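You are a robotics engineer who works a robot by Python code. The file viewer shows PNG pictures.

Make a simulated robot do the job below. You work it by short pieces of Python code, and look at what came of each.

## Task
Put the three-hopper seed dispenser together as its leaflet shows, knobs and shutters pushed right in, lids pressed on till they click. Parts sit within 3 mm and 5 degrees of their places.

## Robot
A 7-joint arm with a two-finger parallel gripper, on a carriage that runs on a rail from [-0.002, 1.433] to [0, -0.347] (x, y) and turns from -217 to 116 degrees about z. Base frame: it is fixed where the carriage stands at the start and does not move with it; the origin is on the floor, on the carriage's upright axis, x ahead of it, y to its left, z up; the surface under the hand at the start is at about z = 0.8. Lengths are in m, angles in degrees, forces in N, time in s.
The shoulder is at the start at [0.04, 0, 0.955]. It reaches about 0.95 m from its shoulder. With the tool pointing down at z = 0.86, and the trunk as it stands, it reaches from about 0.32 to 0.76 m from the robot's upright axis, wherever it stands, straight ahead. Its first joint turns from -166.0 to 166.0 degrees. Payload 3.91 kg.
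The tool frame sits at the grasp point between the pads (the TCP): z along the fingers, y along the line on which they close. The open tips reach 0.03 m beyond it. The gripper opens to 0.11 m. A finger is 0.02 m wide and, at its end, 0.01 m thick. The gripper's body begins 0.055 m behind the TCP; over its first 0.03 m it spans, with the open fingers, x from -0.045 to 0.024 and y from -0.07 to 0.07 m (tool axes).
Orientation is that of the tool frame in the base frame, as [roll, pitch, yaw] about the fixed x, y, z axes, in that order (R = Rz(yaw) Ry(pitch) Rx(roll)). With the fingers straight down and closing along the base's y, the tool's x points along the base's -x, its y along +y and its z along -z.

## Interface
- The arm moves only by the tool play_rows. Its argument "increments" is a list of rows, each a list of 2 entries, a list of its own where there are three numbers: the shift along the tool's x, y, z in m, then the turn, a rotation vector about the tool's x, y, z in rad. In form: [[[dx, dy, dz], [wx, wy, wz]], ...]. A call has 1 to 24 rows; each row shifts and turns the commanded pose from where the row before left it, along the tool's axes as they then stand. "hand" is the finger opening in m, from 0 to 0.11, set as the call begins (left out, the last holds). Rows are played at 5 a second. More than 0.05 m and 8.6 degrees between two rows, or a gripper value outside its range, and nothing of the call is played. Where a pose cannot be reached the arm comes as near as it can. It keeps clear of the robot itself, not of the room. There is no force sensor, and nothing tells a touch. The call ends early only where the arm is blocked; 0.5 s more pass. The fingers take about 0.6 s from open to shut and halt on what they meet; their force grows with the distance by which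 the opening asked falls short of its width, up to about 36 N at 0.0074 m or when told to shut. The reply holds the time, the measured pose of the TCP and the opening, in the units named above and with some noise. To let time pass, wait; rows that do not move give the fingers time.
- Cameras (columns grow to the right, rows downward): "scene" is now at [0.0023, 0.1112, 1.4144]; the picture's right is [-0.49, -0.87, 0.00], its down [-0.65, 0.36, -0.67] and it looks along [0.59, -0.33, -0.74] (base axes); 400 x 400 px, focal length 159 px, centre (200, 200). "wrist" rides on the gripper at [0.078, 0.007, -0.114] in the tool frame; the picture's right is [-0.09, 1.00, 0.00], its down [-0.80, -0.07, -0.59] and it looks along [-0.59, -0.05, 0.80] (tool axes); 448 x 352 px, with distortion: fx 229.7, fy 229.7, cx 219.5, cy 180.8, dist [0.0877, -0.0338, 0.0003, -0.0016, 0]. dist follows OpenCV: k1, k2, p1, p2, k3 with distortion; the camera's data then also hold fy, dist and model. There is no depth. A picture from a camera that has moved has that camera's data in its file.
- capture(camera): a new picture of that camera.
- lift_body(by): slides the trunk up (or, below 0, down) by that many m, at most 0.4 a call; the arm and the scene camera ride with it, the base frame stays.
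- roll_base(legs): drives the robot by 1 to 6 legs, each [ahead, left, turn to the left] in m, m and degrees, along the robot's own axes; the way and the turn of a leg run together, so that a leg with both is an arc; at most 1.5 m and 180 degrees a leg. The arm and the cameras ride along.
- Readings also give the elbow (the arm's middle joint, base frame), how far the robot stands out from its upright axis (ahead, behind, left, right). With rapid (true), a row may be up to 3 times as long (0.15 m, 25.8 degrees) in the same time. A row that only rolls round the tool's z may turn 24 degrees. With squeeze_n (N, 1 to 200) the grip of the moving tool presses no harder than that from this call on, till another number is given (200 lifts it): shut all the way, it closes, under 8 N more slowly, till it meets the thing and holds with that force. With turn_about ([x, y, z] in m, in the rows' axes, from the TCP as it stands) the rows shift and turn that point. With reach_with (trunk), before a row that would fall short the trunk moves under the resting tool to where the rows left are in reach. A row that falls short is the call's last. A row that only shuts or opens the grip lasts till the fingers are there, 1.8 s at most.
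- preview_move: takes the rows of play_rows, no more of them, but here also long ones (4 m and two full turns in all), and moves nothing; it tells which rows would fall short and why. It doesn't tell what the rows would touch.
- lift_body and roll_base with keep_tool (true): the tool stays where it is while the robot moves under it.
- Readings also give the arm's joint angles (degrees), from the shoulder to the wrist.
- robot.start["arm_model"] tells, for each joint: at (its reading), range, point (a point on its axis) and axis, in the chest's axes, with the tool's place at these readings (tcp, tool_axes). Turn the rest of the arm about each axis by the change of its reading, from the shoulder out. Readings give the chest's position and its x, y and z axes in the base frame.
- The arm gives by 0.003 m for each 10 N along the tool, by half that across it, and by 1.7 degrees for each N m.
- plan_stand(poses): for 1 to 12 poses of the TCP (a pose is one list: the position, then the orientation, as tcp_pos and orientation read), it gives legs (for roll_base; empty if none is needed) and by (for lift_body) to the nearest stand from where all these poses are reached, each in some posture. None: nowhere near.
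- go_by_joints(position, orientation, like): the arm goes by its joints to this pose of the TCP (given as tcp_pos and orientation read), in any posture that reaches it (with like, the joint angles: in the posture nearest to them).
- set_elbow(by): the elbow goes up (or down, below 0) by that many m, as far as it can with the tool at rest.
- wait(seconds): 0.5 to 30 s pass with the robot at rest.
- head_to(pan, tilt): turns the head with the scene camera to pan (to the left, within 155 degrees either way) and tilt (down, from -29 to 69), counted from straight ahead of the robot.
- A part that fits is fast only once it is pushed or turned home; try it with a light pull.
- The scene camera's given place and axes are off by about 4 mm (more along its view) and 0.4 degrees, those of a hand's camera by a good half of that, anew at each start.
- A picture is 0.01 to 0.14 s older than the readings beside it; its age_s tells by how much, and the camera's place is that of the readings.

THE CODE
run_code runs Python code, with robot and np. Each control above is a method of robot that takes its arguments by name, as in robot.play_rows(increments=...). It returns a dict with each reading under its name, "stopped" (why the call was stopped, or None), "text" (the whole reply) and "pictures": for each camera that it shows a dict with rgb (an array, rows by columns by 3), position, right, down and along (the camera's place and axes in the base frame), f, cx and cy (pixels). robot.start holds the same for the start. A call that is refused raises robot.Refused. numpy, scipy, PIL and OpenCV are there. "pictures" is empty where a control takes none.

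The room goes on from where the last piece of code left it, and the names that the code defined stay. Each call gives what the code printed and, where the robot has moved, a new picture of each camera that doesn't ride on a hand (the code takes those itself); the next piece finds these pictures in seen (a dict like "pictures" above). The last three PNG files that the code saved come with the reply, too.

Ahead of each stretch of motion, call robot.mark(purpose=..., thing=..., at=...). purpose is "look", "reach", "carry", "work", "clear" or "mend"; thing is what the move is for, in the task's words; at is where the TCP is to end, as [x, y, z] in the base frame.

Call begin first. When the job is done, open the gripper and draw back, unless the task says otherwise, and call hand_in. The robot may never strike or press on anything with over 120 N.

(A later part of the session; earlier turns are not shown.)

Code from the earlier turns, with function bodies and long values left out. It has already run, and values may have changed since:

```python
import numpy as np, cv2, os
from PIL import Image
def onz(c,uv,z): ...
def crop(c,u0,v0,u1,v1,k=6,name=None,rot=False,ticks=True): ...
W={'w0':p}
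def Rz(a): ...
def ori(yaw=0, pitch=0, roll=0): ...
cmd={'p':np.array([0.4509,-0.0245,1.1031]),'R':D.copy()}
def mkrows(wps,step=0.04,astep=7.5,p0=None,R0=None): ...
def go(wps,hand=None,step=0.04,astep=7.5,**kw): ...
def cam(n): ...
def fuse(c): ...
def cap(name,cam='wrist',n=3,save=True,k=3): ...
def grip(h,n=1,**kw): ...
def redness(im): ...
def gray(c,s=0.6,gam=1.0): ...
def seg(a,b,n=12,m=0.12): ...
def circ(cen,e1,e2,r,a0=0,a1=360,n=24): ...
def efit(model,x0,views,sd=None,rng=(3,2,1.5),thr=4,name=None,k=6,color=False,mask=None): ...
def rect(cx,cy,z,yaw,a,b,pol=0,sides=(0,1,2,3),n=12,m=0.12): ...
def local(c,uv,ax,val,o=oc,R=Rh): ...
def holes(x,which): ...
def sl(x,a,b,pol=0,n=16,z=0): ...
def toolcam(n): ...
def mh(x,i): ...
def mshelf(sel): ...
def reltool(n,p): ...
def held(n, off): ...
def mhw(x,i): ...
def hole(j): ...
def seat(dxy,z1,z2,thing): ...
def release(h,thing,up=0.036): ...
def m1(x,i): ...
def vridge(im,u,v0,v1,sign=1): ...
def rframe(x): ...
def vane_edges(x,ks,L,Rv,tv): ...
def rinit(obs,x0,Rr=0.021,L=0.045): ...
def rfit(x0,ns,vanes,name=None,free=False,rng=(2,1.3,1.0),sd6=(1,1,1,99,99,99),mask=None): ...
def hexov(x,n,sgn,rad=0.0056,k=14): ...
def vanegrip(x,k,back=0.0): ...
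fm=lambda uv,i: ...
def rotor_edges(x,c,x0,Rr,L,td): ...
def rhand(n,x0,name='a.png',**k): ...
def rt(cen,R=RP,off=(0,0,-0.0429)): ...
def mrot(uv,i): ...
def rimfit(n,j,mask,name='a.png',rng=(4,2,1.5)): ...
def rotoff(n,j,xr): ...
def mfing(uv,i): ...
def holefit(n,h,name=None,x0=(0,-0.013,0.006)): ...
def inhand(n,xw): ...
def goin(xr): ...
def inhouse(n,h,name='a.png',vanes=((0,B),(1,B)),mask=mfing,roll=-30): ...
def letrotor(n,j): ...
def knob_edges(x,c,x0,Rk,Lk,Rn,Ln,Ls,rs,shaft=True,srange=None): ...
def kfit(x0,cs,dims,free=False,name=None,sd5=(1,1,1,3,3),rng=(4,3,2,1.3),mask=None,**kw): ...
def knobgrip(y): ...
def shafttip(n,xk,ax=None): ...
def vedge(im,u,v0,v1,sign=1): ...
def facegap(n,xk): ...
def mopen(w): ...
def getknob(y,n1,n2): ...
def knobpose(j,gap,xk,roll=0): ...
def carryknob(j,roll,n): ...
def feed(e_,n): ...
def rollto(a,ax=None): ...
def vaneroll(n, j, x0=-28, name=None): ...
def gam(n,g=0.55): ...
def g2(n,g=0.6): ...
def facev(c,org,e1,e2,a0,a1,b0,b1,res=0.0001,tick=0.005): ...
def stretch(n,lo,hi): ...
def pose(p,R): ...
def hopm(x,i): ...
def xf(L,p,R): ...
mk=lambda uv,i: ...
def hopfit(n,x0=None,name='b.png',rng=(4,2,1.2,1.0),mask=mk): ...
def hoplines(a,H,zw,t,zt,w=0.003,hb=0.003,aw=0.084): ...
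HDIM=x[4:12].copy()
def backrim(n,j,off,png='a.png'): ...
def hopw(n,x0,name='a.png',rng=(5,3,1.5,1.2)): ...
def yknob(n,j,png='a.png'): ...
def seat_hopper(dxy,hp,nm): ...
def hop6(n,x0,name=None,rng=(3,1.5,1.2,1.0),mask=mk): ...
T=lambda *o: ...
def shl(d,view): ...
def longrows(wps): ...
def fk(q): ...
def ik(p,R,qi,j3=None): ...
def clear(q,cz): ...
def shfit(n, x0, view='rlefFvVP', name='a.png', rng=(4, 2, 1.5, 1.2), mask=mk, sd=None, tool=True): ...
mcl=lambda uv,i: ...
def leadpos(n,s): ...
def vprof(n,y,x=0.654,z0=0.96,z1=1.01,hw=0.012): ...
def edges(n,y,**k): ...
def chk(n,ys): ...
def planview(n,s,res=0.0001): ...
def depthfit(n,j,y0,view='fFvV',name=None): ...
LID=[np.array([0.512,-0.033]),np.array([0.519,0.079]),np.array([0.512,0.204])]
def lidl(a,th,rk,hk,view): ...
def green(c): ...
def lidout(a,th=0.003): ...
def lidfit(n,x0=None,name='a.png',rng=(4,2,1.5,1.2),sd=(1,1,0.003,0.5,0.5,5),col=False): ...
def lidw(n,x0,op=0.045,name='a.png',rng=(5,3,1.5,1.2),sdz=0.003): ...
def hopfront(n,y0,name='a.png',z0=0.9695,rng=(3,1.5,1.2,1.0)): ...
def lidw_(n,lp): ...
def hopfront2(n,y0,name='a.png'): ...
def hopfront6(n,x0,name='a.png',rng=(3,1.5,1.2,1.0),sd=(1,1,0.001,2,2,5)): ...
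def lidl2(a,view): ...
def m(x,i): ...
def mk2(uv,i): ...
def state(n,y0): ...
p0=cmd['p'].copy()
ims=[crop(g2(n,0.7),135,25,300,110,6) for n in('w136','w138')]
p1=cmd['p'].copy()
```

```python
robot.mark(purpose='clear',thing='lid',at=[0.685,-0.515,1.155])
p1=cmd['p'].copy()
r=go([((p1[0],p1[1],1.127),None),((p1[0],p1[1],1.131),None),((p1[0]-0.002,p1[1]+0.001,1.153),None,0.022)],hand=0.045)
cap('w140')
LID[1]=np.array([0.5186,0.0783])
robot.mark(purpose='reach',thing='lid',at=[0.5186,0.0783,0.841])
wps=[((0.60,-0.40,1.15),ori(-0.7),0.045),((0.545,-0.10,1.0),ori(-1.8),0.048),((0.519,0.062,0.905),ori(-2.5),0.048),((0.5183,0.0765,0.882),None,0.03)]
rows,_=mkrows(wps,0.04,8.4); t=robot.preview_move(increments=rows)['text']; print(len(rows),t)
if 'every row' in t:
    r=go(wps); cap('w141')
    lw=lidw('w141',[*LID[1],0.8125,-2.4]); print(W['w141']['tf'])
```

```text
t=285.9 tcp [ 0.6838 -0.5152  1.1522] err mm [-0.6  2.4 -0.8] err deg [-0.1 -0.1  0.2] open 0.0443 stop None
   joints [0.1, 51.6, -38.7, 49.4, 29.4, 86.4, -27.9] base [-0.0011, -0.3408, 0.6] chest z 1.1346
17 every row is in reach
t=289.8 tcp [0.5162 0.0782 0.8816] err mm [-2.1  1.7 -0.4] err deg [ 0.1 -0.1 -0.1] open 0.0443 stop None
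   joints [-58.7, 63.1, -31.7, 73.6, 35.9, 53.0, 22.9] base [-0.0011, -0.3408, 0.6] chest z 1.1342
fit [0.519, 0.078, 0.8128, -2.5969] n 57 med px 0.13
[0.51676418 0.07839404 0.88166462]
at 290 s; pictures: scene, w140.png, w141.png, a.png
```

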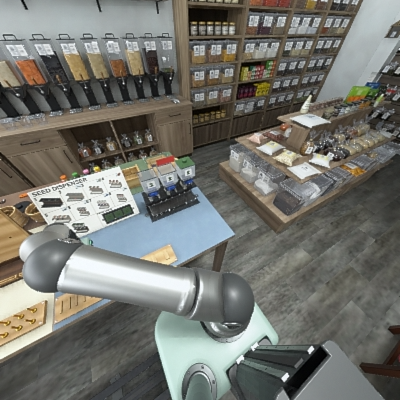

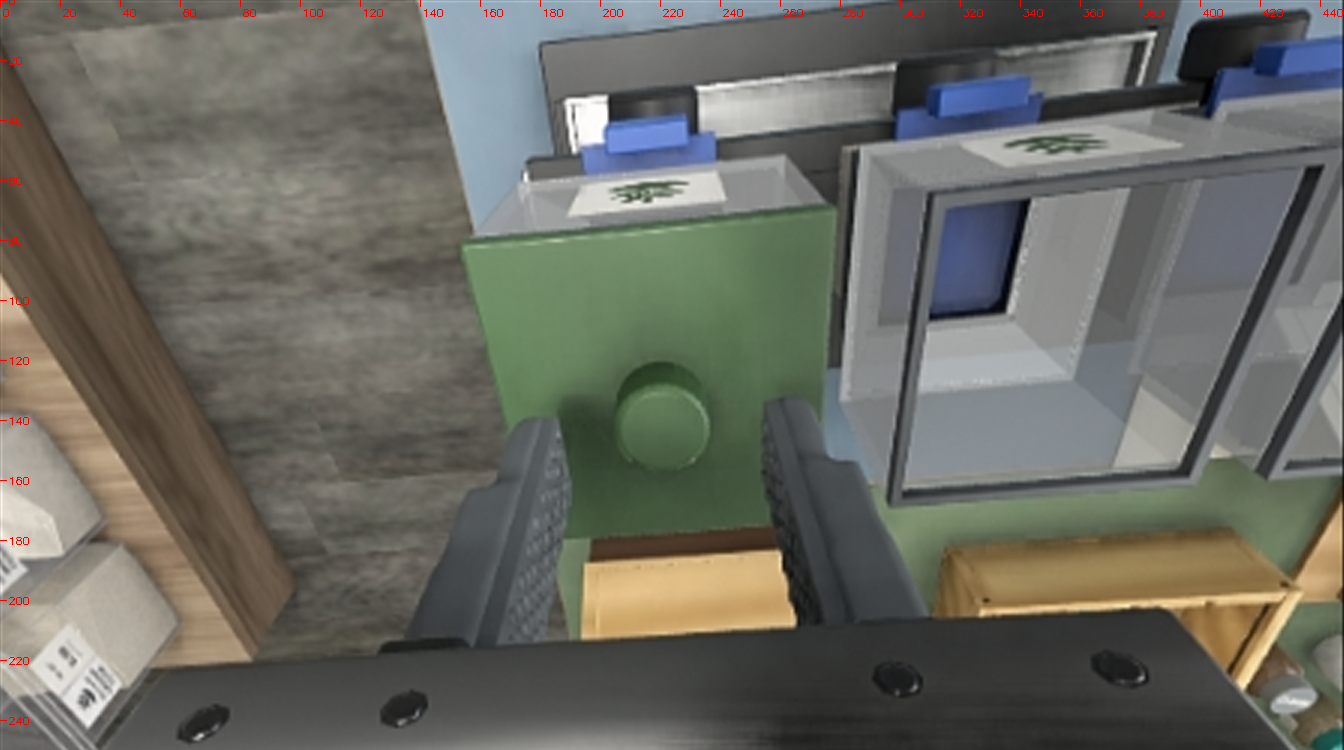

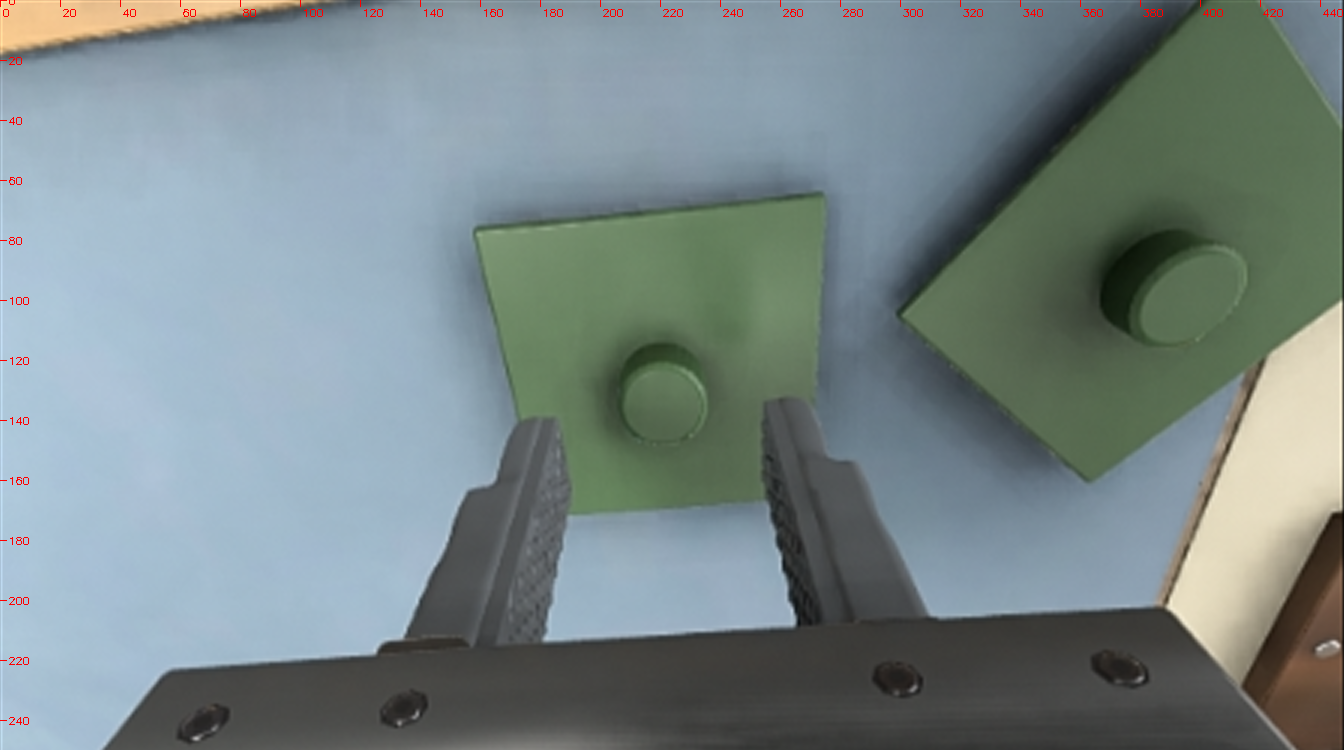

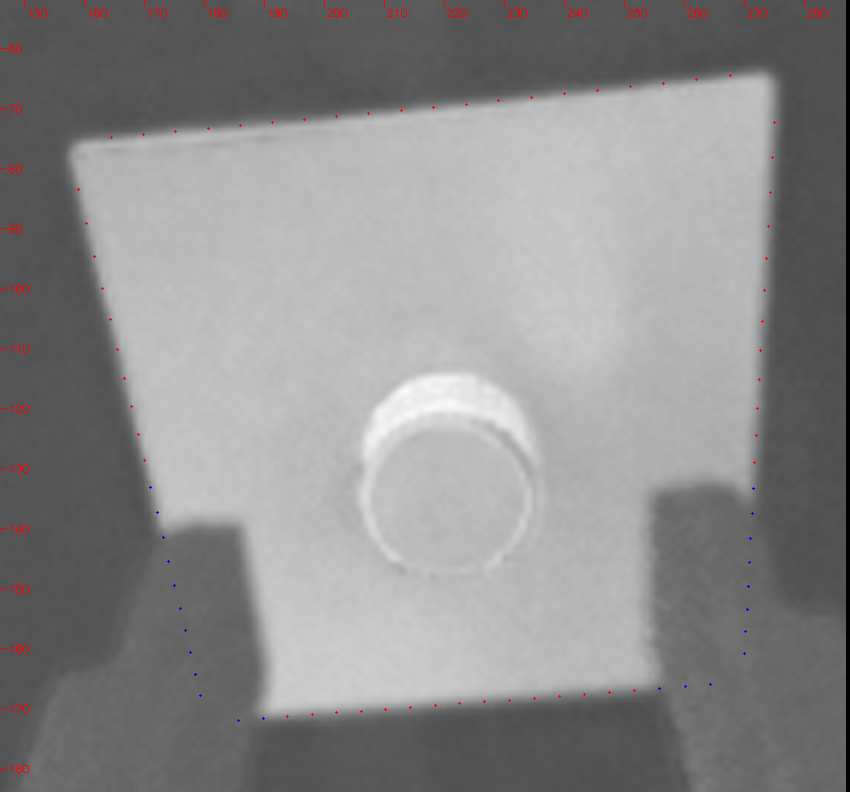

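```python
c=W['w141']; d=np.array([lw[0],lw[1],0.8405])-c['tf']
r=go([(cmd['p']+d*[1,1,0.7],None,0.03),(cmd['p']+d,None,0.012)])
r=grip(0.0); cap('w142',save=False)
lp=lidfit('w142',[0,0,-0.0285,0,0,0],name=None)
q=onz(cam('w141'),[(299,104.5),(363,160.3)],0.8128); dv=q[1]-q[0]; y3=np.degrees(np.arctan2(dv[1],dv[0])); LID[2]=((q[0]+q[1])/2+Rz(y3)@[0,0.043,0])[:2]; print('lid 3',LID[2],y3,np.linalg.norm(dv))
g=cmd['p'].copy()
wps=[(g+[0,-0.004,0.03],None,0.025),((0.535,-0.07,1.02),ori(-1.8),0.048),((0.575,-0.30,1.155),ori(-0.4),0.048),((0.645,-0.402,1.153),ori(-0.1),0.04),((0.6868,-0.4115,1.142),None,0.025)]
rows,_=mkrows(wps,0.04,8.4); t=robot.preview_move(increments=rows)['text']; print(len(rows),t)
if 'every row' in t and 0.02<r['opening']<0.025:
    robot.mark(purpose='carry',thing='lid',at=[0.687,-0.410,1.128])
    r=go(wps); cap('w143')
    lp1=lidfit('w143',lp,name=None); print(lidw_('w143',lp1))
    hf=hopfront6('w143',[0.6875,-0.410,0.9698,0,0,0],sd=(1,1,0.0007,0.05,0.05,5))
```

```text
t=290.6 tcp [0.5206 0.0776 0.8417] err mm [0.1 1.5 0.9] err deg [ 0.2 -0.1 -0.1] open 0.0443 stop None
   joints [-57.2, 67.1, -29.9, 71.8, 36.7, 50.3, 22.5] base [-0.0011, -0.3408, 0.6] chest z 1.1342
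t=291.2 tcp [0.5207 0.0772 0.8419] err mm [0.2 1.1 1.1] err deg [-0.2  0.2 -0.2] open 0.0225 stop None
fit [-0.0011, -0.0, -0.0291, 0.1073, 0.2428, 0.0839] n 76 med px 0.05
lid 3 [0.50896727 0.20250795] 45.040718188890985 0.08578347361522225
19 every row is in reach
t=295.5 tcp [ 0.6882 -0.4074  1.1405] err mm [ 1.4  4.1 -1.5] err deg [ 0.1 -0.   0.1] open 0.0225 stop None
   joints [-11.4, 48.6, -38.7, 57.3, 28.3, 82.3, -20.0] base [-0.0011, -0.3408, 0.6] chest z 1.133
fit [-0.0011, -0.0001, -0.0295, 0.1833, -0.2632, 0.0411] n 76 med px 0.08
(array([ 0.68685404, -0.40741316,  1.11124708]), array([ 0.27712554, -0.21000851,  0.02583415]))
fit [0.6878, -0.4083, 0.9695, -0.0005, -0.291, -0.0098] n 60 med px 0.08
at 295 s; pictures: scene, w143.png, a.png
```

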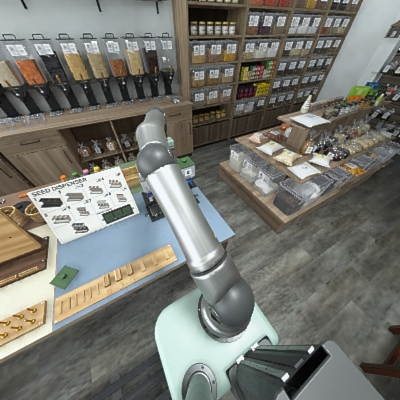

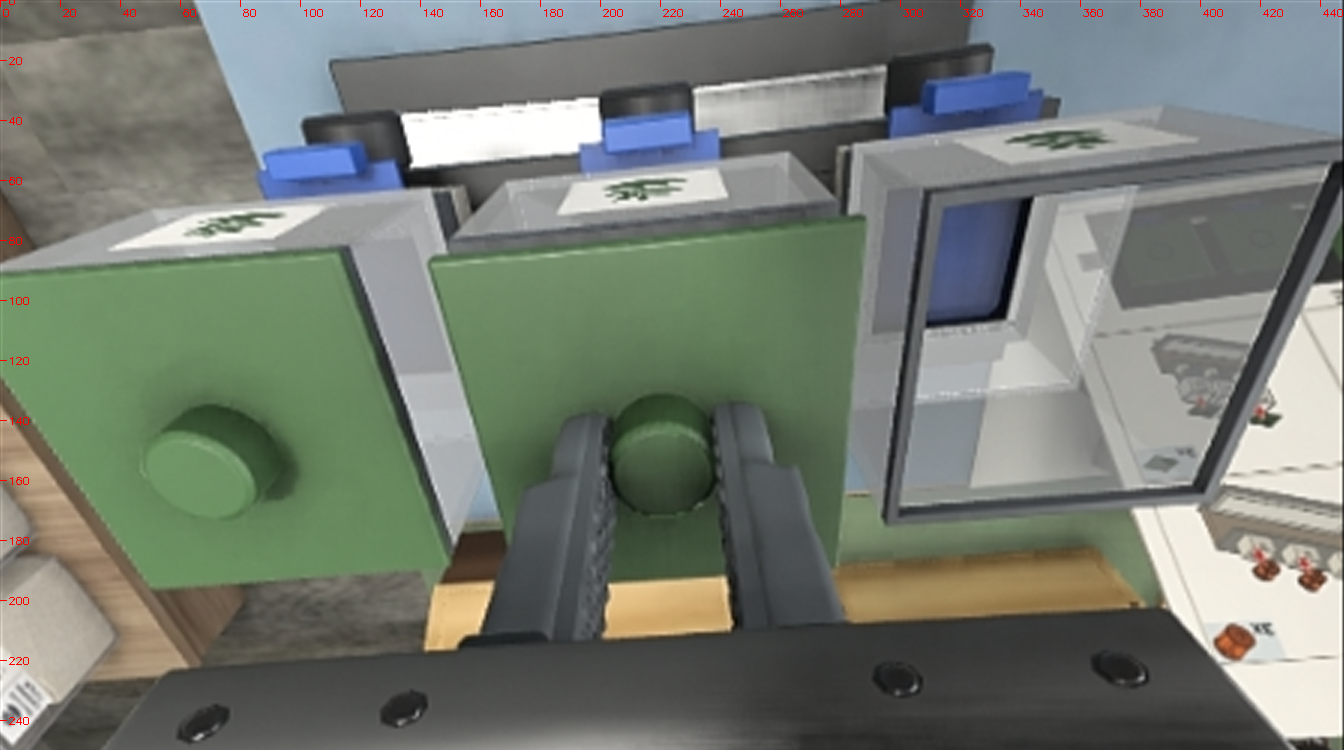

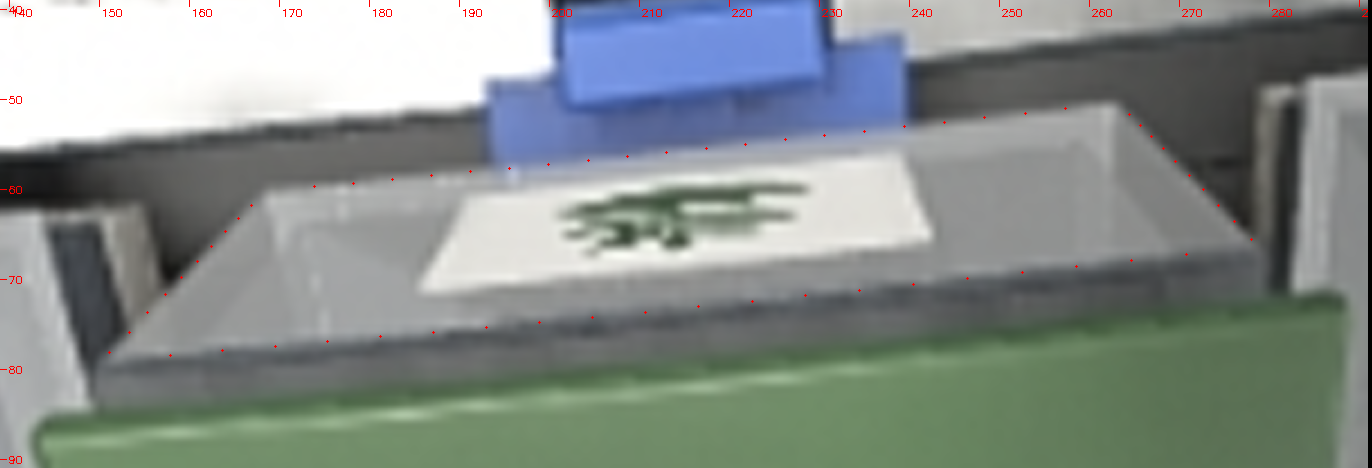

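```python
lp3=lp1
p0=cmd['p']+[-0.0004,-0.0006,0]; dz=cmd['p'][2]-W['w143']['tf'][2]
r=go([((p0[0],p0[1],1.1372+dz),None,0.004),((p0[0],p0[1],1.1312+dz),None,0.002)])
state('w144',-0.4085); print(lidw_('w144',lp1))
```

```text
t=296.6 tcp [ 0.6874 -0.4094  1.1317] err mm [ 1.   2.7 -0.8] err deg [-0.   0.   0.1] open 0.0225 stop None
   joints [-12.4, 49.3, -40.5, 58.8, 29.9, 81.2, -21.2] base [-0.0011, -0.3408, 0.6] chest z 1.1344
fit [-0.001, -0.0002, -0.0295, 0.2721, -0.3341, 0.0661] n 76 med px 0.08
fit [0.6888, -0.4095, 0.9687, 0.0045, -0.1799, 0.0232] n 60 med px 0.08
   tf z 1.1321 lag -0.4 | lid top 1.1027  hopper rim 1.0939  gap 8.7 mm, lid tilt [ 0.3 -0.3  0.1]
(array([ 0.68717241, -0.41000421,  1.10265891]), array([ 0.23209194, -0.25650587,  0.04269835]))
at 297 s; pictures: scene
```

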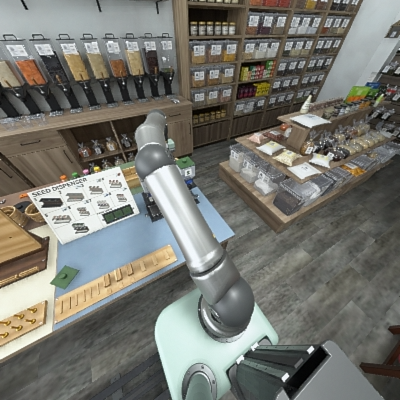

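```python
robot.mark(purpose='work',thing='lid',at=[0.6875,-0.4095,1.128])
r=go([((p0[0]+0.0002,p0[1]+0.0002,1.1255),None,0.0024)])
state('w145',-0.4095)
```

```text
t=297.5 tcp [ 0.6882 -0.41    1.1285] err mm [1.6 1.9 3. ] err deg [-0.  -0.1  0.2] open 0.0225 stop None
   joints [-12.5, 49.4, -40.4, 59.3, 29.9, 80.4, -21.2] base [-0.0011, -0.3408, 0.6] chest z 1.1345
fit [-0.001, -0.0002, -0.0295, 0.2778, -0.3287, 0.0786] n 76 med px 0.08
fit [0.6893, -0.4097, 0.9696, 0.0385, -0.2999, 0.1125] n 60 med px 0.07
   tf z 1.1283 lag 2.8 | lid top 1.0989  hopper rim 1.0948  gap 4.1 mm, lid tilt [ 0.3 -0.5  0.1]
at 297 s; pictures: scene
```

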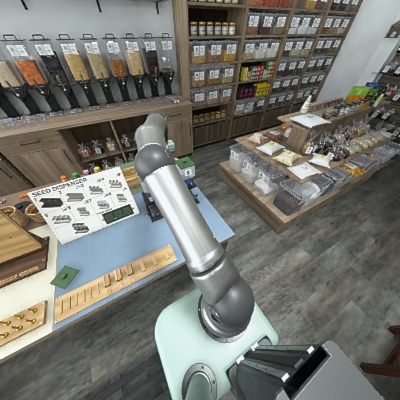

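```python
p1=cmd['p'].copy()
r=go([((p1[0]-0.001,p1[1]+0.0005,1.1185),None,0.0036)])
cap('w146',save=False)
r=go([((p1[0]-0.0005,p1[1],1.128),None,0.005),((p1[0]-0.0005,p1[1],1.1325),None,0.0025)])
cap('w147',save=False)
def hopinhand(n,z0):
    a,H,zw,t,zt,w,hb,aw=HDIM; h=a/2; k=aw/2
    S_=lambda p,q,kk=20,mm=0.06:(*seg(p,q,kk,mm),0)
    L=[S_((-k,k,zw),(-k,-k,zw))]+[S_((-k,s*k,zw),(-k,s*k,H),14,0.08) for s in(1,-1)]
    def m(x,i): return xf(L,np.array(x[:3]),Rz(x[3]))
    return efit(m,[0,0,z0,0],[toolcam(n)],sd=[1,1,1,9],rng=(3,2,1.2,1.0),color=True,name=None)
for n in('w145','w146','w147'): print(n,W[n]['tf'].round(4)); hopinhand(n,-0.1585)
for n in('w136','w138'): print(n,W[n]['tf'].round(4)); hopinhand(n,-0.1575)
ims=[crop(g2(n,0.7),135,25,300,110,6) for n in('w145','w147')]
Image.fromarray(np.concatenate(ims,0)).save('a.png')
```

```text
t=298.0 tcp [ 0.687  -0.4102  1.128 ] err mm [1.4 1.2 9.5] err deg [-0.1 -0.3 -0. ] open 0.0225 stop None
   joints [-12.6, 49.3, -40.4, 59.8, 29.9, 79.9, -21.3] base [-0.0011, -0.3408, 0.6] chest z 1.1355
clock: 298.0
tcp_pos: [0.687, -0.4102, 1.128]
orientation: [-179.9, 0.3, 179.9]
opening: 0.0225
joint angles: [-12.6, 49.3, -40.4, 59.8, 29.9, 79.9, -21.3]
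elbow: [0.3421, -0.2943, 1.361]
joints allow a turn about the tool's z of: [210.0, -170.0]
trunk travel left (down, up): [-0.579, 0.011]
robot x, y, heading: [-0.0011, -0.3408, 0.6]
stands out: [0.736, 0.209, 1.987, 0.215]
chest position: [-0.0004, -0.3418, 1.1355]
chest axes: [[0.9999, 0.0117, 0.0008], [-0.0117, 0.9999, -0.0001], [-0.0008, 0.0001, 1.0]]
head pan, tilt: [-29.0, 47.7]
t=299.1 tcp [ 0.6871 -0.41    1.133 ] err mm [1.  1.9 0.5] err deg [ 0.1 -0.   0.1] open 0.0225 stop None
   joints [-12.2, 49.2, -40.1, 58.7, 29.6, 81.2, -21.0] base [-0.0011, -0.3408, 0.6] chest z 1.1344
w145 [ 0.689  -0.41    1.1283]
fit [-0.0002, 0.0002, -0.1585, 0.0627] n 47 med px 0.08
w146 [ 0.6874 -0.41    1.1283]
fit [-0.0007, 0.0, -0.1578, 0.0827] n 47 med px 0.08
w147 [ 0.6876 -0.41    1.1331]
fit [-0.0007, 0.0, -0.1578, 0.0794] n 48 med px 0.09
w136 [ 0.6865 -0.5158  1.1273]
fit [0.0003, -0.0002, -0.1563, 0.0031] n 44 med px 0.11
w138 [ 0.6885 -0.5174  1.1327]
fit [-0.0, -0.0002, -0.1574, 0.0576] n 45 med px 0.09
at 299 s; pictures: scene, a.png
```

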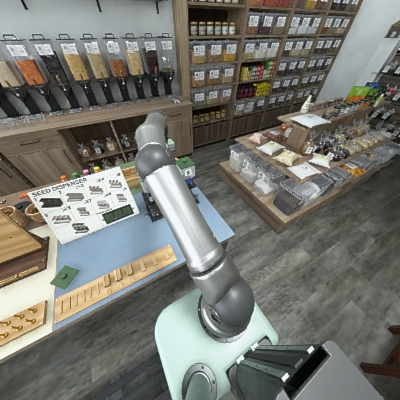

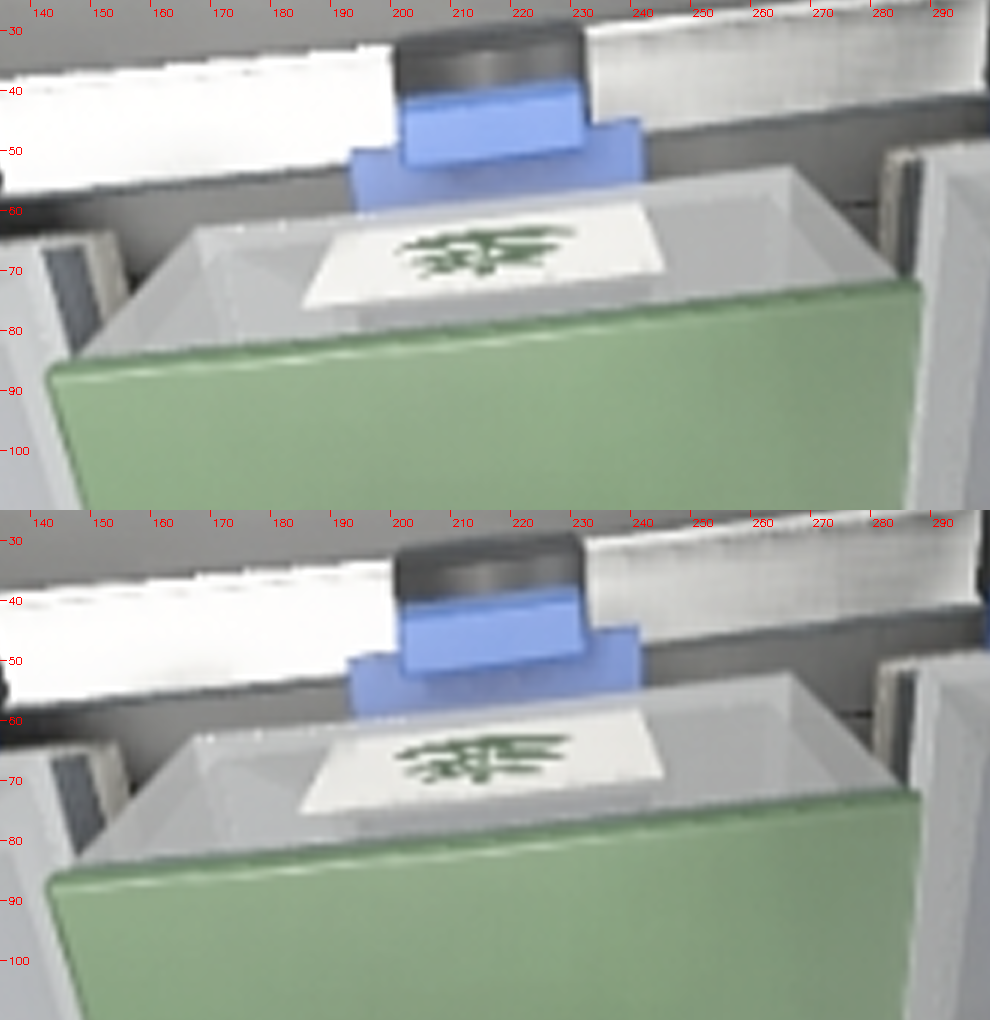

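```python
p1=cmd['p'].copy()
r=go([((p1[0]-0.0002,p1[1],1.1255),None,0.0024)])
if r['tcp_pos'][2]<1.1297:
    robot.mark(purpose='clear',thing='lid',at=[0.685,-0.409,1.155])
    p1=cmd['p'].copy()
    r=go([((p1[0],p1[1],1.1285),None),((p1[0],p1[1],1.132),None),((p1[0]-0.002,p1[1]+0.001,1.154),None,0.022)],hand=0.045)
    cap('w148')
    for n in('w137','w139'): hopinhand(n,-0.1575)
    wps=[((0.60,-0.31,1.15),ori(6),0.045),((0.54,0.0,1.0),ori(28),0.048),((0.511,0.185,0.905),ori(43),0.048),((0.510,0.2005,0.882),ori(45),0.03)]
    rows,_=mkrows(wps+[((0.510,0.2005,0.840),None,0.03)],0.04,8.4); t=robot.preview_move(increments=rows)['text']; print(len(rows),t)
```

```text
t=299.9 tcp [ 0.688  -0.4099  1.1268] err mm [2.1 2.  1.3] err deg [-0.   0.   0.1] open 0.0225 stop None
   joints [-12.3, 49.3, -40.0, 59.4, 29.6, 80.4, -21.1] base [-0.0011, -0.3408, 0.6] chest z 1.1345
t=301.2 tcp [ 0.6859 -0.4088  1.1553] err mm [2.  2.1 1.3] err deg [-0.   0.   0.1] open 0.0447 stop None
   joints [-12.0, 48.1, -40.1, 56.9, 28.7, 83.7, -20.2] base [-0.0011, -0.3408, 0.6] chest z 1.1344
fit [-0.0001, -0.0003, -0.157, 0.0761] n 47 med px 0.08
fit [-0.0001, -0.0002, -0.1573, 0.0557] n 46 med px 0.09
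19 every row is in reach
at 301 s; pictures: scene, w148.png
```

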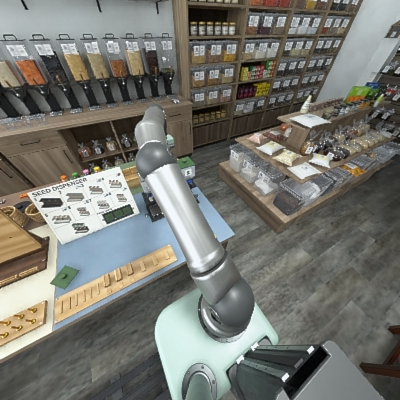

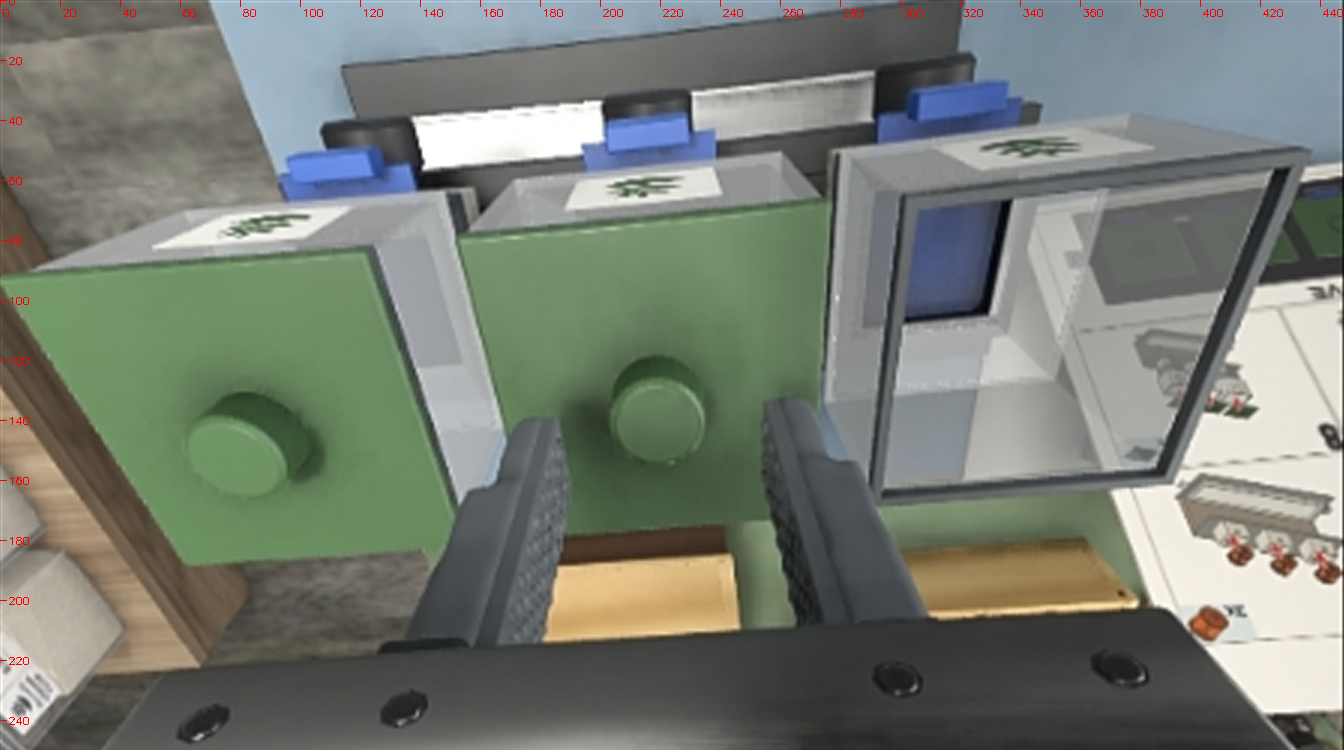

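```python
robot.mark(purpose='reach',thing='lid',at=[0.509,0.2025,0.841])
r=go(wps,astep=8.4); cap('w149')
lw=lidw('w149',[*LID[2],0.8125,45]); print(W['w149']['tf'])
```

```text
t=305.0 tcp [0.5115 0.2019 0.882 ] err mm [1.5 1.4 0. ] err deg [-0.1 -0.1 -0.1] open 0.0447 stop None
   joints [-55.8, 75.6, -22.5, 40.1, 23.5, 67.3, -3.9] base [-0.0011, -0.3408, 0.6] chest z 1.1333
fit [0.511, 0.2027, 0.8129, 44.6601] n 58 med px 0.06
[0.51215452 0.20206284 0.88303661]
at 305 s; pictures: scene, w149.png, a.png
```

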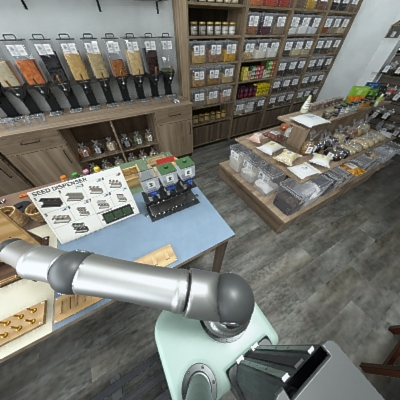

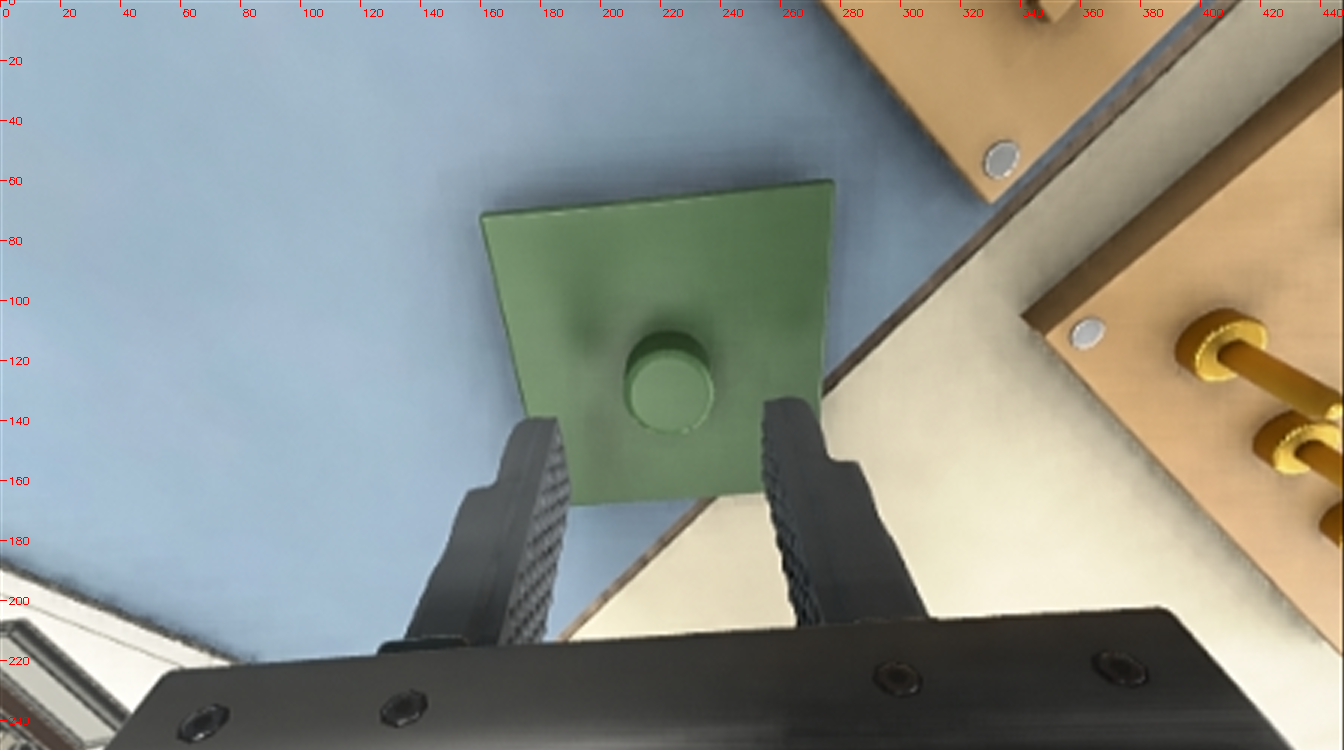

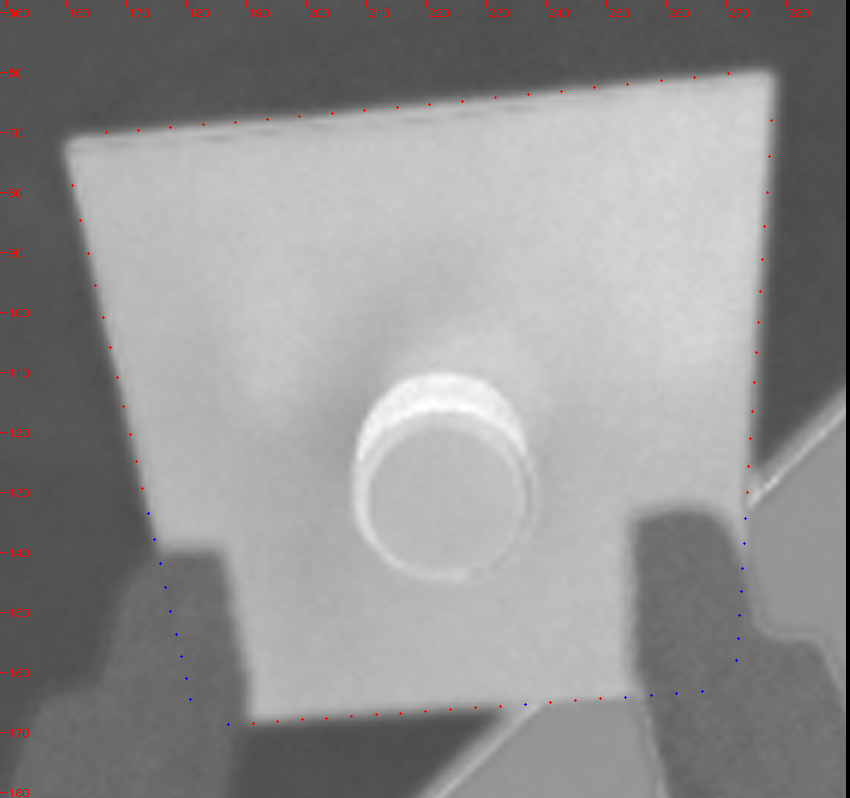

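```python
c=W['w149']; d=np.array([lw[0],lw[1],0.8408])-c['tf']
r=go([(cmd['p']+d*[1,1,0.7],ori(44.8),0.03),(cmd['p']+d,None,0.012)])
r=grip(0.0); cap('w150',save=False)
lp=lidfit('w150',[0,0,-0.0285,0,0,0],name=None)
g=cmd['p'].copy()
wps=[(g+[0,-0.004,0.03],None,0.025),((0.535,0.04,1.02),ori(25),0.048),((0.58,-0.19,1.15),ori(5),0.048),((0.645,-0.298,1.153),ori(0),0.04),((0.6868,-0.3105,1.142),None,0.025)]
rows,_=mkrows(wps,0.04,8.4); t=robot.preview_move(increments=rows)['text']; print(len(rows),t)
if 'every row' in t and 0.02<r['opening']<0.025:
    robot.mark(purpose='carry',thing='lid',at=[0.687,-0.308,1.128])
    r=go(wps,astep=8.4); cap('w151')
    lp1=lidfit('w151',lp,name=None); print(lidw_('w151',lp1))
    hf=hopfront6('w151',[0.6875,-0.307,0.9698,0,0,0],sd=(1,1,0.0007,0.05,0.05,5))
```

```text
t=305.8 tcp [0.511  0.2032 0.8409] err mm [2.2 2.1 1.1] err deg [ 0.1 -0.2  0.2] open 0.0447 stop None
   joints [-55.4, 79.6, -21.7, 38.2, 23.5, 64.8, -3.4] base [-0.0011, -0.3408, 0.6] chest z 1.1333
t=306.4 tcp [0.511  0.2032 0.8412] err mm [2.2 2.1 1.4] err deg [-0.  -0.1  0.2] open 0.0224 stop None
fit [0.0008, -0.0002, -0.0297, -0.1405, 0.135, 0.388] n 75 med px 0.06
19 every row is in reach
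t=310.7 tcp [ 0.6853 -0.3068  1.1403] err mm [-1.5  3.7 -1.7] err deg [-0.2 -0.1  0.2] open 0.0224 stop None
   joints [-21.2, 48.2, -39.5, 58.8, 28.5, 81.5, -11.8] base [-0.0011, -0.3408, 0.6] chest z 1.1358
fit [0.0008, -0.0001, -0.0298, -0.1477, 0.2055, 0.5019] n 72 med px 0.08
(array([ 0.68703886, -0.30714273,  1.11103046]), array([-0.27425154,  0.11436457,  0.6729212 ]))
fit [0.6871, -0.3068, 0.9674, 0.0047, -0.1976, -0.0991] n 55 med px 0.08
at 311 s; pictures: scene, w151.png, a.png
```

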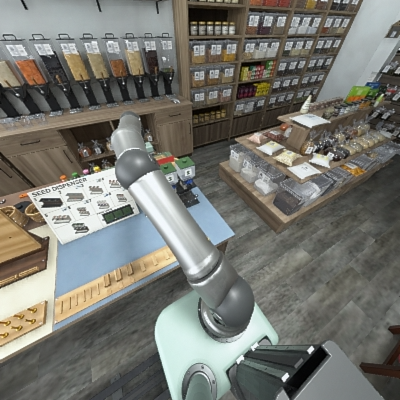

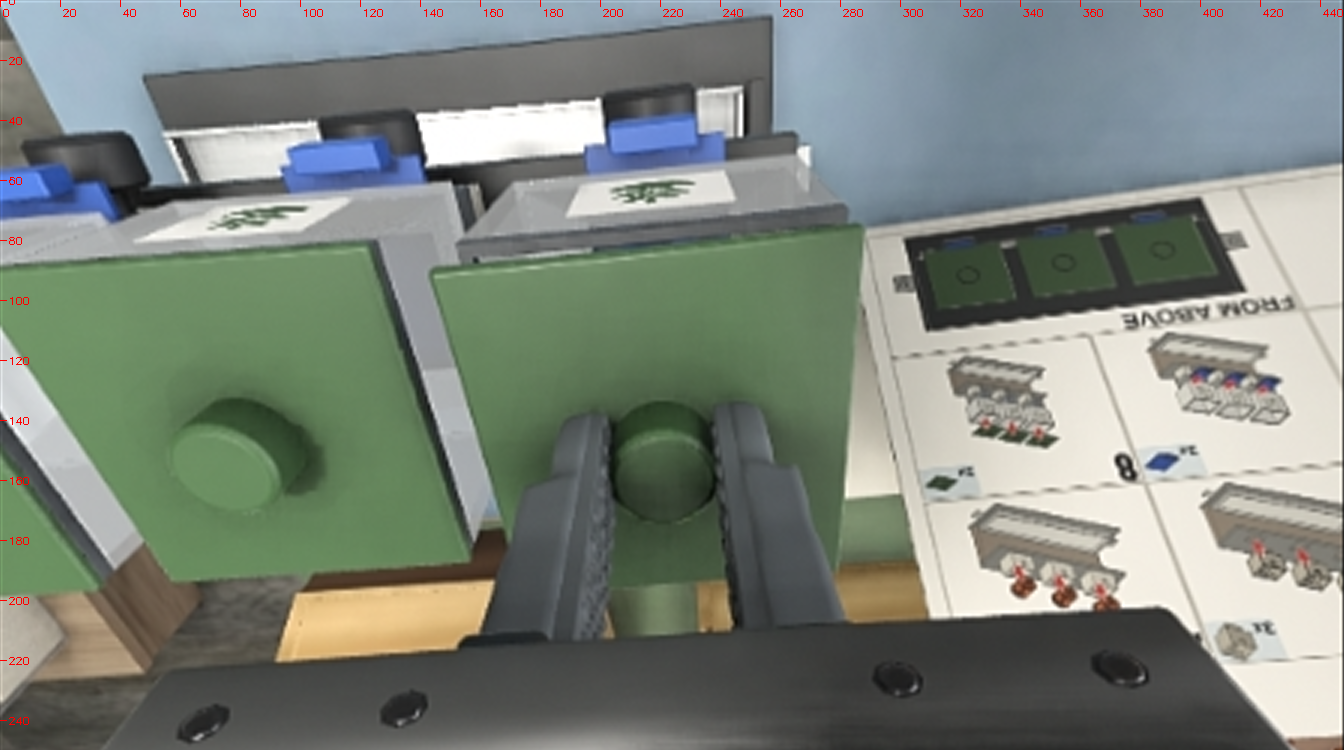

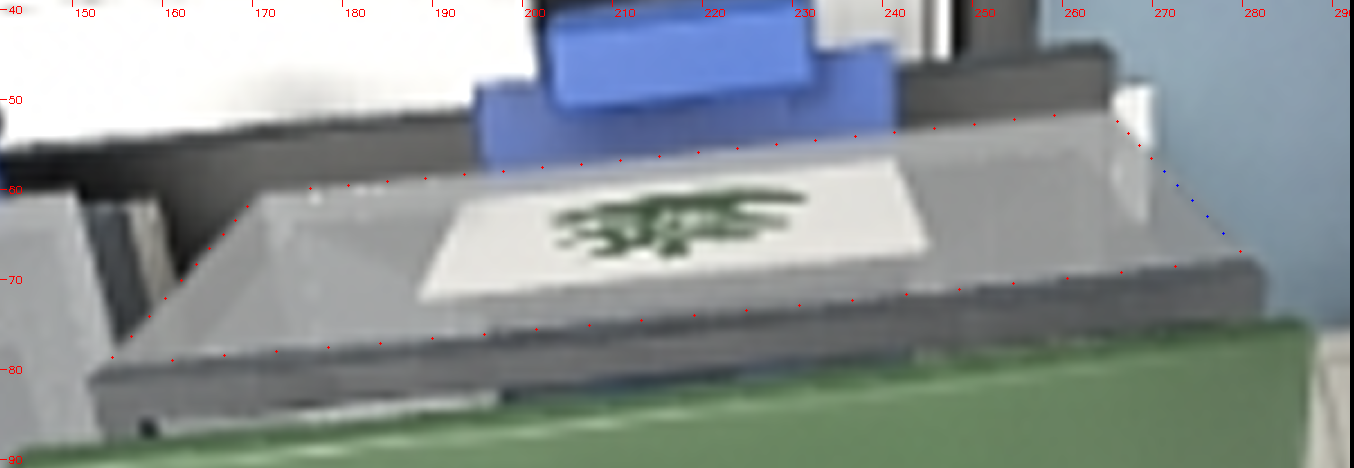

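```python
def hopfront3(n,y0,name='a.png',sdz=0.002):
    a,H,zw,t,zt,w,hb,aw=HDIM; h=a/2; g=h-w; k=aw/2
    S_=lambda p,q,kk=20,mm=0.06:(*seg(p,q,kk,mm),0)
    L=[S_((-h,h,H-hb),(-h,-h,H-hb)),S_((-k,k,zw),(-k,-k,zw))]+[S_((-h,s*h,H),(-h+0.003,s*h,H),8,0.1) for s in(1,-1)]+[S_((-h,s*h,H-hb),(-h,s*h,H),4,0.3) for s in(1,-1)]+[S_((-k,-k,zw),(-k,-k,H),8,0.15)]
    def m(x,i): return xf(L,np.array(x[:3]),Rz(x[3]))
    return efit(m,[0.6872,y0,0.9695,0],[cam(n)],sd=[1,1,sdz,9],rng=(2,1.2,1.0),color=True,name=name,k=9)
hopfront3('w151',-0.3068); hopfront3('w151',-0.3068,name=None,sdz=0.00002)
print('w143 for comparison (lid at 0.68685, -0.4074)'); hopfront3('w143',-0.4083,name=None); hopfront3('w143',-0.4083,name=None,sdz=0.00002);
```

```text
fit [0.6866, -0.3067, 0.9684, -0.0879] n 72 med px 0.18
fit [0.6864, -0.3066, 0.9695, -0.0535] n 71 med px 0.32
w143 for comparison (lid at 0.68685, -0.4074)
fit [0.6874, -0.4084, 0.9689, 0.1707] n 70 med px 0.18
fit [0.6873, -0.4083, 0.9695, 0.1946] n 69 med px 0.27
at 311 s; pictures: a.png
```

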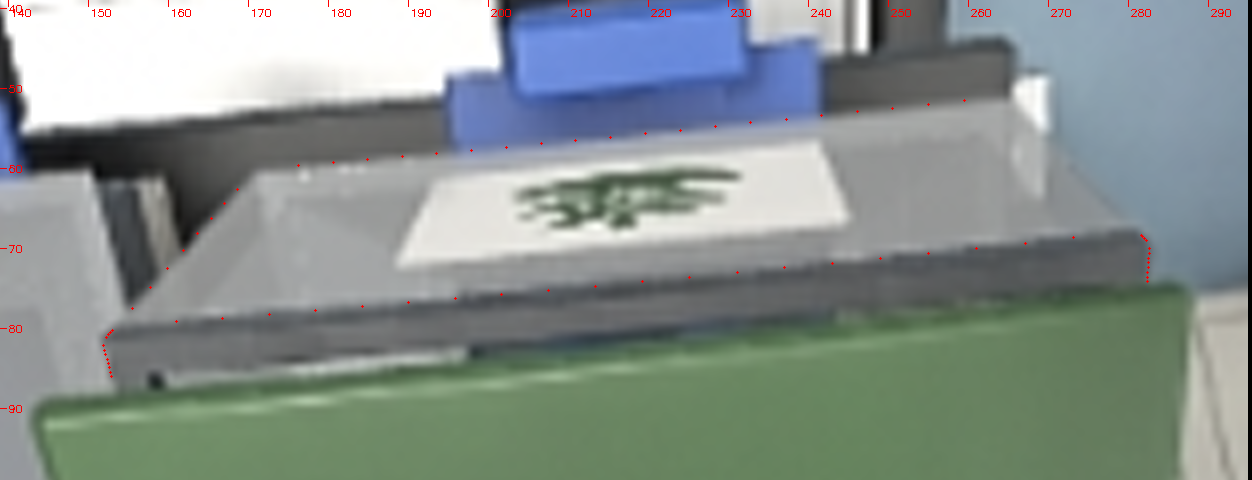

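```python
lp3=lp1
p0=cmd['p']+[-0.0013,0.0005,0]; dz=cmd['p'][2]-W['w151']['tf'][2]
r=go([((p0[0],p0[1],1.1375+dz),ori(-0.7),0.004),((p0[0],p0[1],1.1315+dz),None,0.002)])
state('w152',-0.3067); print(lidw_('w152',lp1))
crop(g2('w152',0.7),135,35,300,110,8,'b.png')
```

```text
t=311.7 tcp [ 0.6869 -0.3069  1.1328] err mm [1.4 3.1 0.1] err deg [-0.2  0.1  0.1] open 0.0224 stop None
   joints [-21.5, 48.3, -39.5, 60.0, 28.6, 80.3, -11.2] base [-0.0011, -0.3408, 0.6] chest z 1.1358
fit [0.0007, -0.0001, -0.0297, -0.0664, 0.0072, 0.5135] n 72 med px 0.06
fit [0.6881, -0.3083, 0.9693, -0.5375, -0.0308, -0.1139] n 53 med px 0.09
   tf z 1.1330 lag 0.3 | lid top 1.1033  hopper rim 1.0945  gap 8.8 mm, lid tilt [-0.3 -0.  -0.1]
(array([ 0.68796138, -0.30768982,  1.10327955]), array([-0.33203297,  0.18548576, -0.12114519]))
at 312 s; pictures: scene, b.png
```

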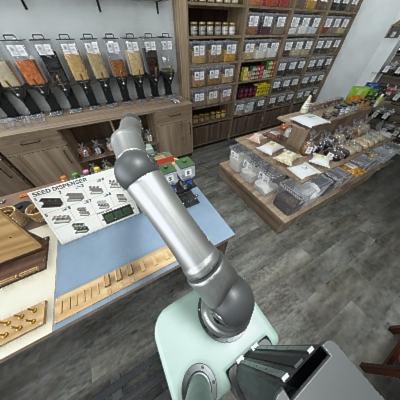

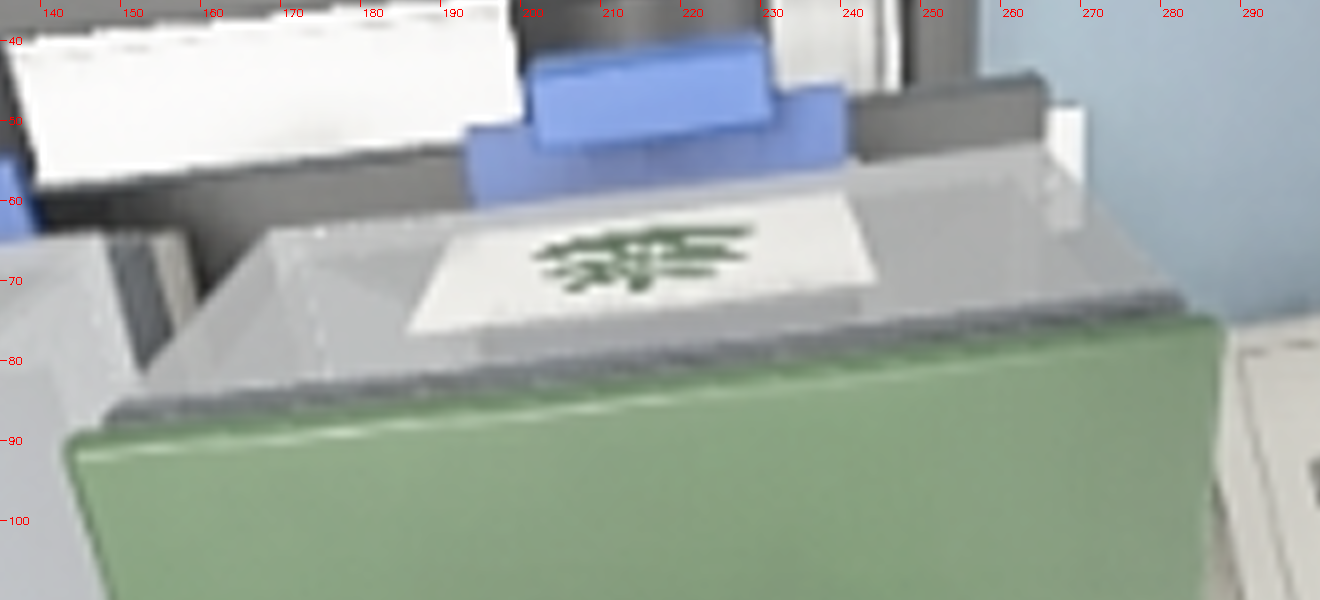

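```python
robot.mark(purpose='work',thing='lid',at=[0.686,-0.307,1.129])
p1=cmd['p'].copy()
r=go([((p1[0]-0.001,p1[1]+0.0002,p1[2]-0.001),None),((p1[0]-0.0012,p1[1]+0.0002,1.126),None,0.002)])
state('w153',-0.3075)
```

```text
t=312.7 tcp [ 0.6865 -0.3067  1.1272] err mm [2.2 3.1 1.2] err deg [-0.1  0.   0.1] open 0.0224 stop None
   joints [-21.6, 48.3, -39.3, 60.9, 28.7, 79.5, -11.4] base [-0.0011, -0.3408, 0.6] chest z 1.1359
fit [0.0008, -0.0001, -0.0297, -0.0293, 0.1149, 0.4651] n 73 med px 0.07
fit [0.6881, -0.3066, 0.9672, 0.6322, 0.0224, 0.0231] n 51 med px 0.09
   tf z 1.1280 lag 2.0 | lid top 1.0983  hopper rim 1.0924  gap 5.9 mm, lid tilt [-0.2  0.  -0.2]
at 313 s; pictures: scene
```

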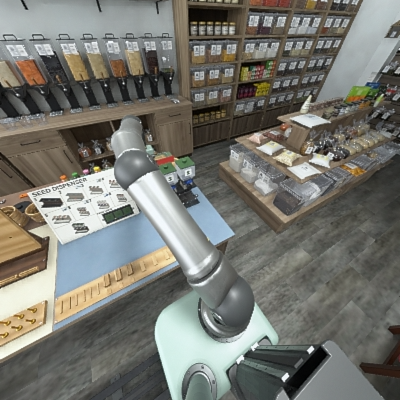

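```python
p1=cmd['p'].copy()
r=go([((p1[0]-0.0008,p1[1]+0.0003,1.1175),None,0.003)])
cap('w154',save=False)
r=go([((p1[0]-0.0002,p1[1],1.128),None,0.005),((p1[0]-0.0002,p1[1],1.1322),None,0.0025)])
cap('w155',save=False)
def labelw(n):
    c=toolcam(n)
    def m(x,i):
        S_=lambda p,q,kk=10,mm=0.12:(*seg(p,q,kk,mm),0)
        X=-0.0425; L=[S_((X,s*0.0205,0.066),(X,s*0.0205,0.10)) for s in(1,-1)]+[S_((X,-0.02,0.066),(X,0.02,0.066)),S_((X,-0.02,0.101),(X,0.02,0.101))]
        return xf(L,np.array(x[:3]),np.eye(3))
    return efit(m,[0.001,0,-0.158],[c],rng=(3,2,1.2),name=None)
for n in('w152','w153','w154','w155'): print(n,W[n]['tf'].round(4)); hopinhand(n,-0.1585)
ims=[crop(g2(n,0.7),135,25,300,110,6) for n in('w154','w155')]
Image.fromarray(np.concatenate(ims,0)).save('a.png')
```

```text
t=313.5 tcp [ 0.6851 -0.3068  1.1283] err mm [ 1.6  2.7 10.8] err deg [-0.  -0.5  0.1] open 0.0224 stop None
   joints [-21.7, 48.1, -39.3, 61.4, 28.6, 78.8, -11.5] base [-0.0011, -0.3408, 0.6] chest z 1.136
clock: 313.5
tcp_pos: [0.6851, -0.3068, 1.1283]
orientation: [-180.0, 0.5, 179.4]
opening: 0.0224
joint angles: [-21.7, 48.1, -39.3, 61.4, 28.6, 78.8, -11.5]
elbow: [0.3284, -0.2501, 1.3628]
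joints allow a turn about the tool's z of: [200.0, -180.0]
trunk travel left (down, up): [-0.579, 0.011]
robot x, y, heading: [-0.0011, -0.3408, 0.6]
stands out: [0.731, 0.209, 1.987, 0.215]
chest position: [-0.0008, -0.3434, 1.136]
chest axes: [[0.9999, 0.0117, 0.0007], [-0.0117, 0.9999, 0.0001], [-0.0007, -0.0001, 1.0]]
head pan, tilt: [-29.0, 47.7]
t=314.8 tcp [ 0.6855 -0.307   1.1308] err mm [ 1.4  2.8 -1.4] err deg [-0.2  0.1  0. ] open 0.0224 stop None
   joints [-21.4, 48.0, -39.1, 60.7, 28.3, 79.9, -11.2] base [-0.0011, -0.3408, 0.6] chest z 1.1357
w152 [ 0.6871 -0.3075  1.133 ]
fit [0.0011, -0.0, -0.1651, 0.6222] n 38 med px 0.07
w153 [ 0.6863 -0.3072  1.128 ]
fit [0.0017, 0.0, -0.1609, 0.4631] n 39 med px 0.11
w154 [ 0.6865 -0.3071  1.1277]
fit [0.0012, -0.0002, -0.1598, 0.4807] n 38 med px 0.09
w155 [ 0.6858 -0.3073  1.1307]
fit [0.0011, -0.0001, -0.1593, 0.5212] n 38 med px 0.09
at 315 s; pictures: scene, a.png
```

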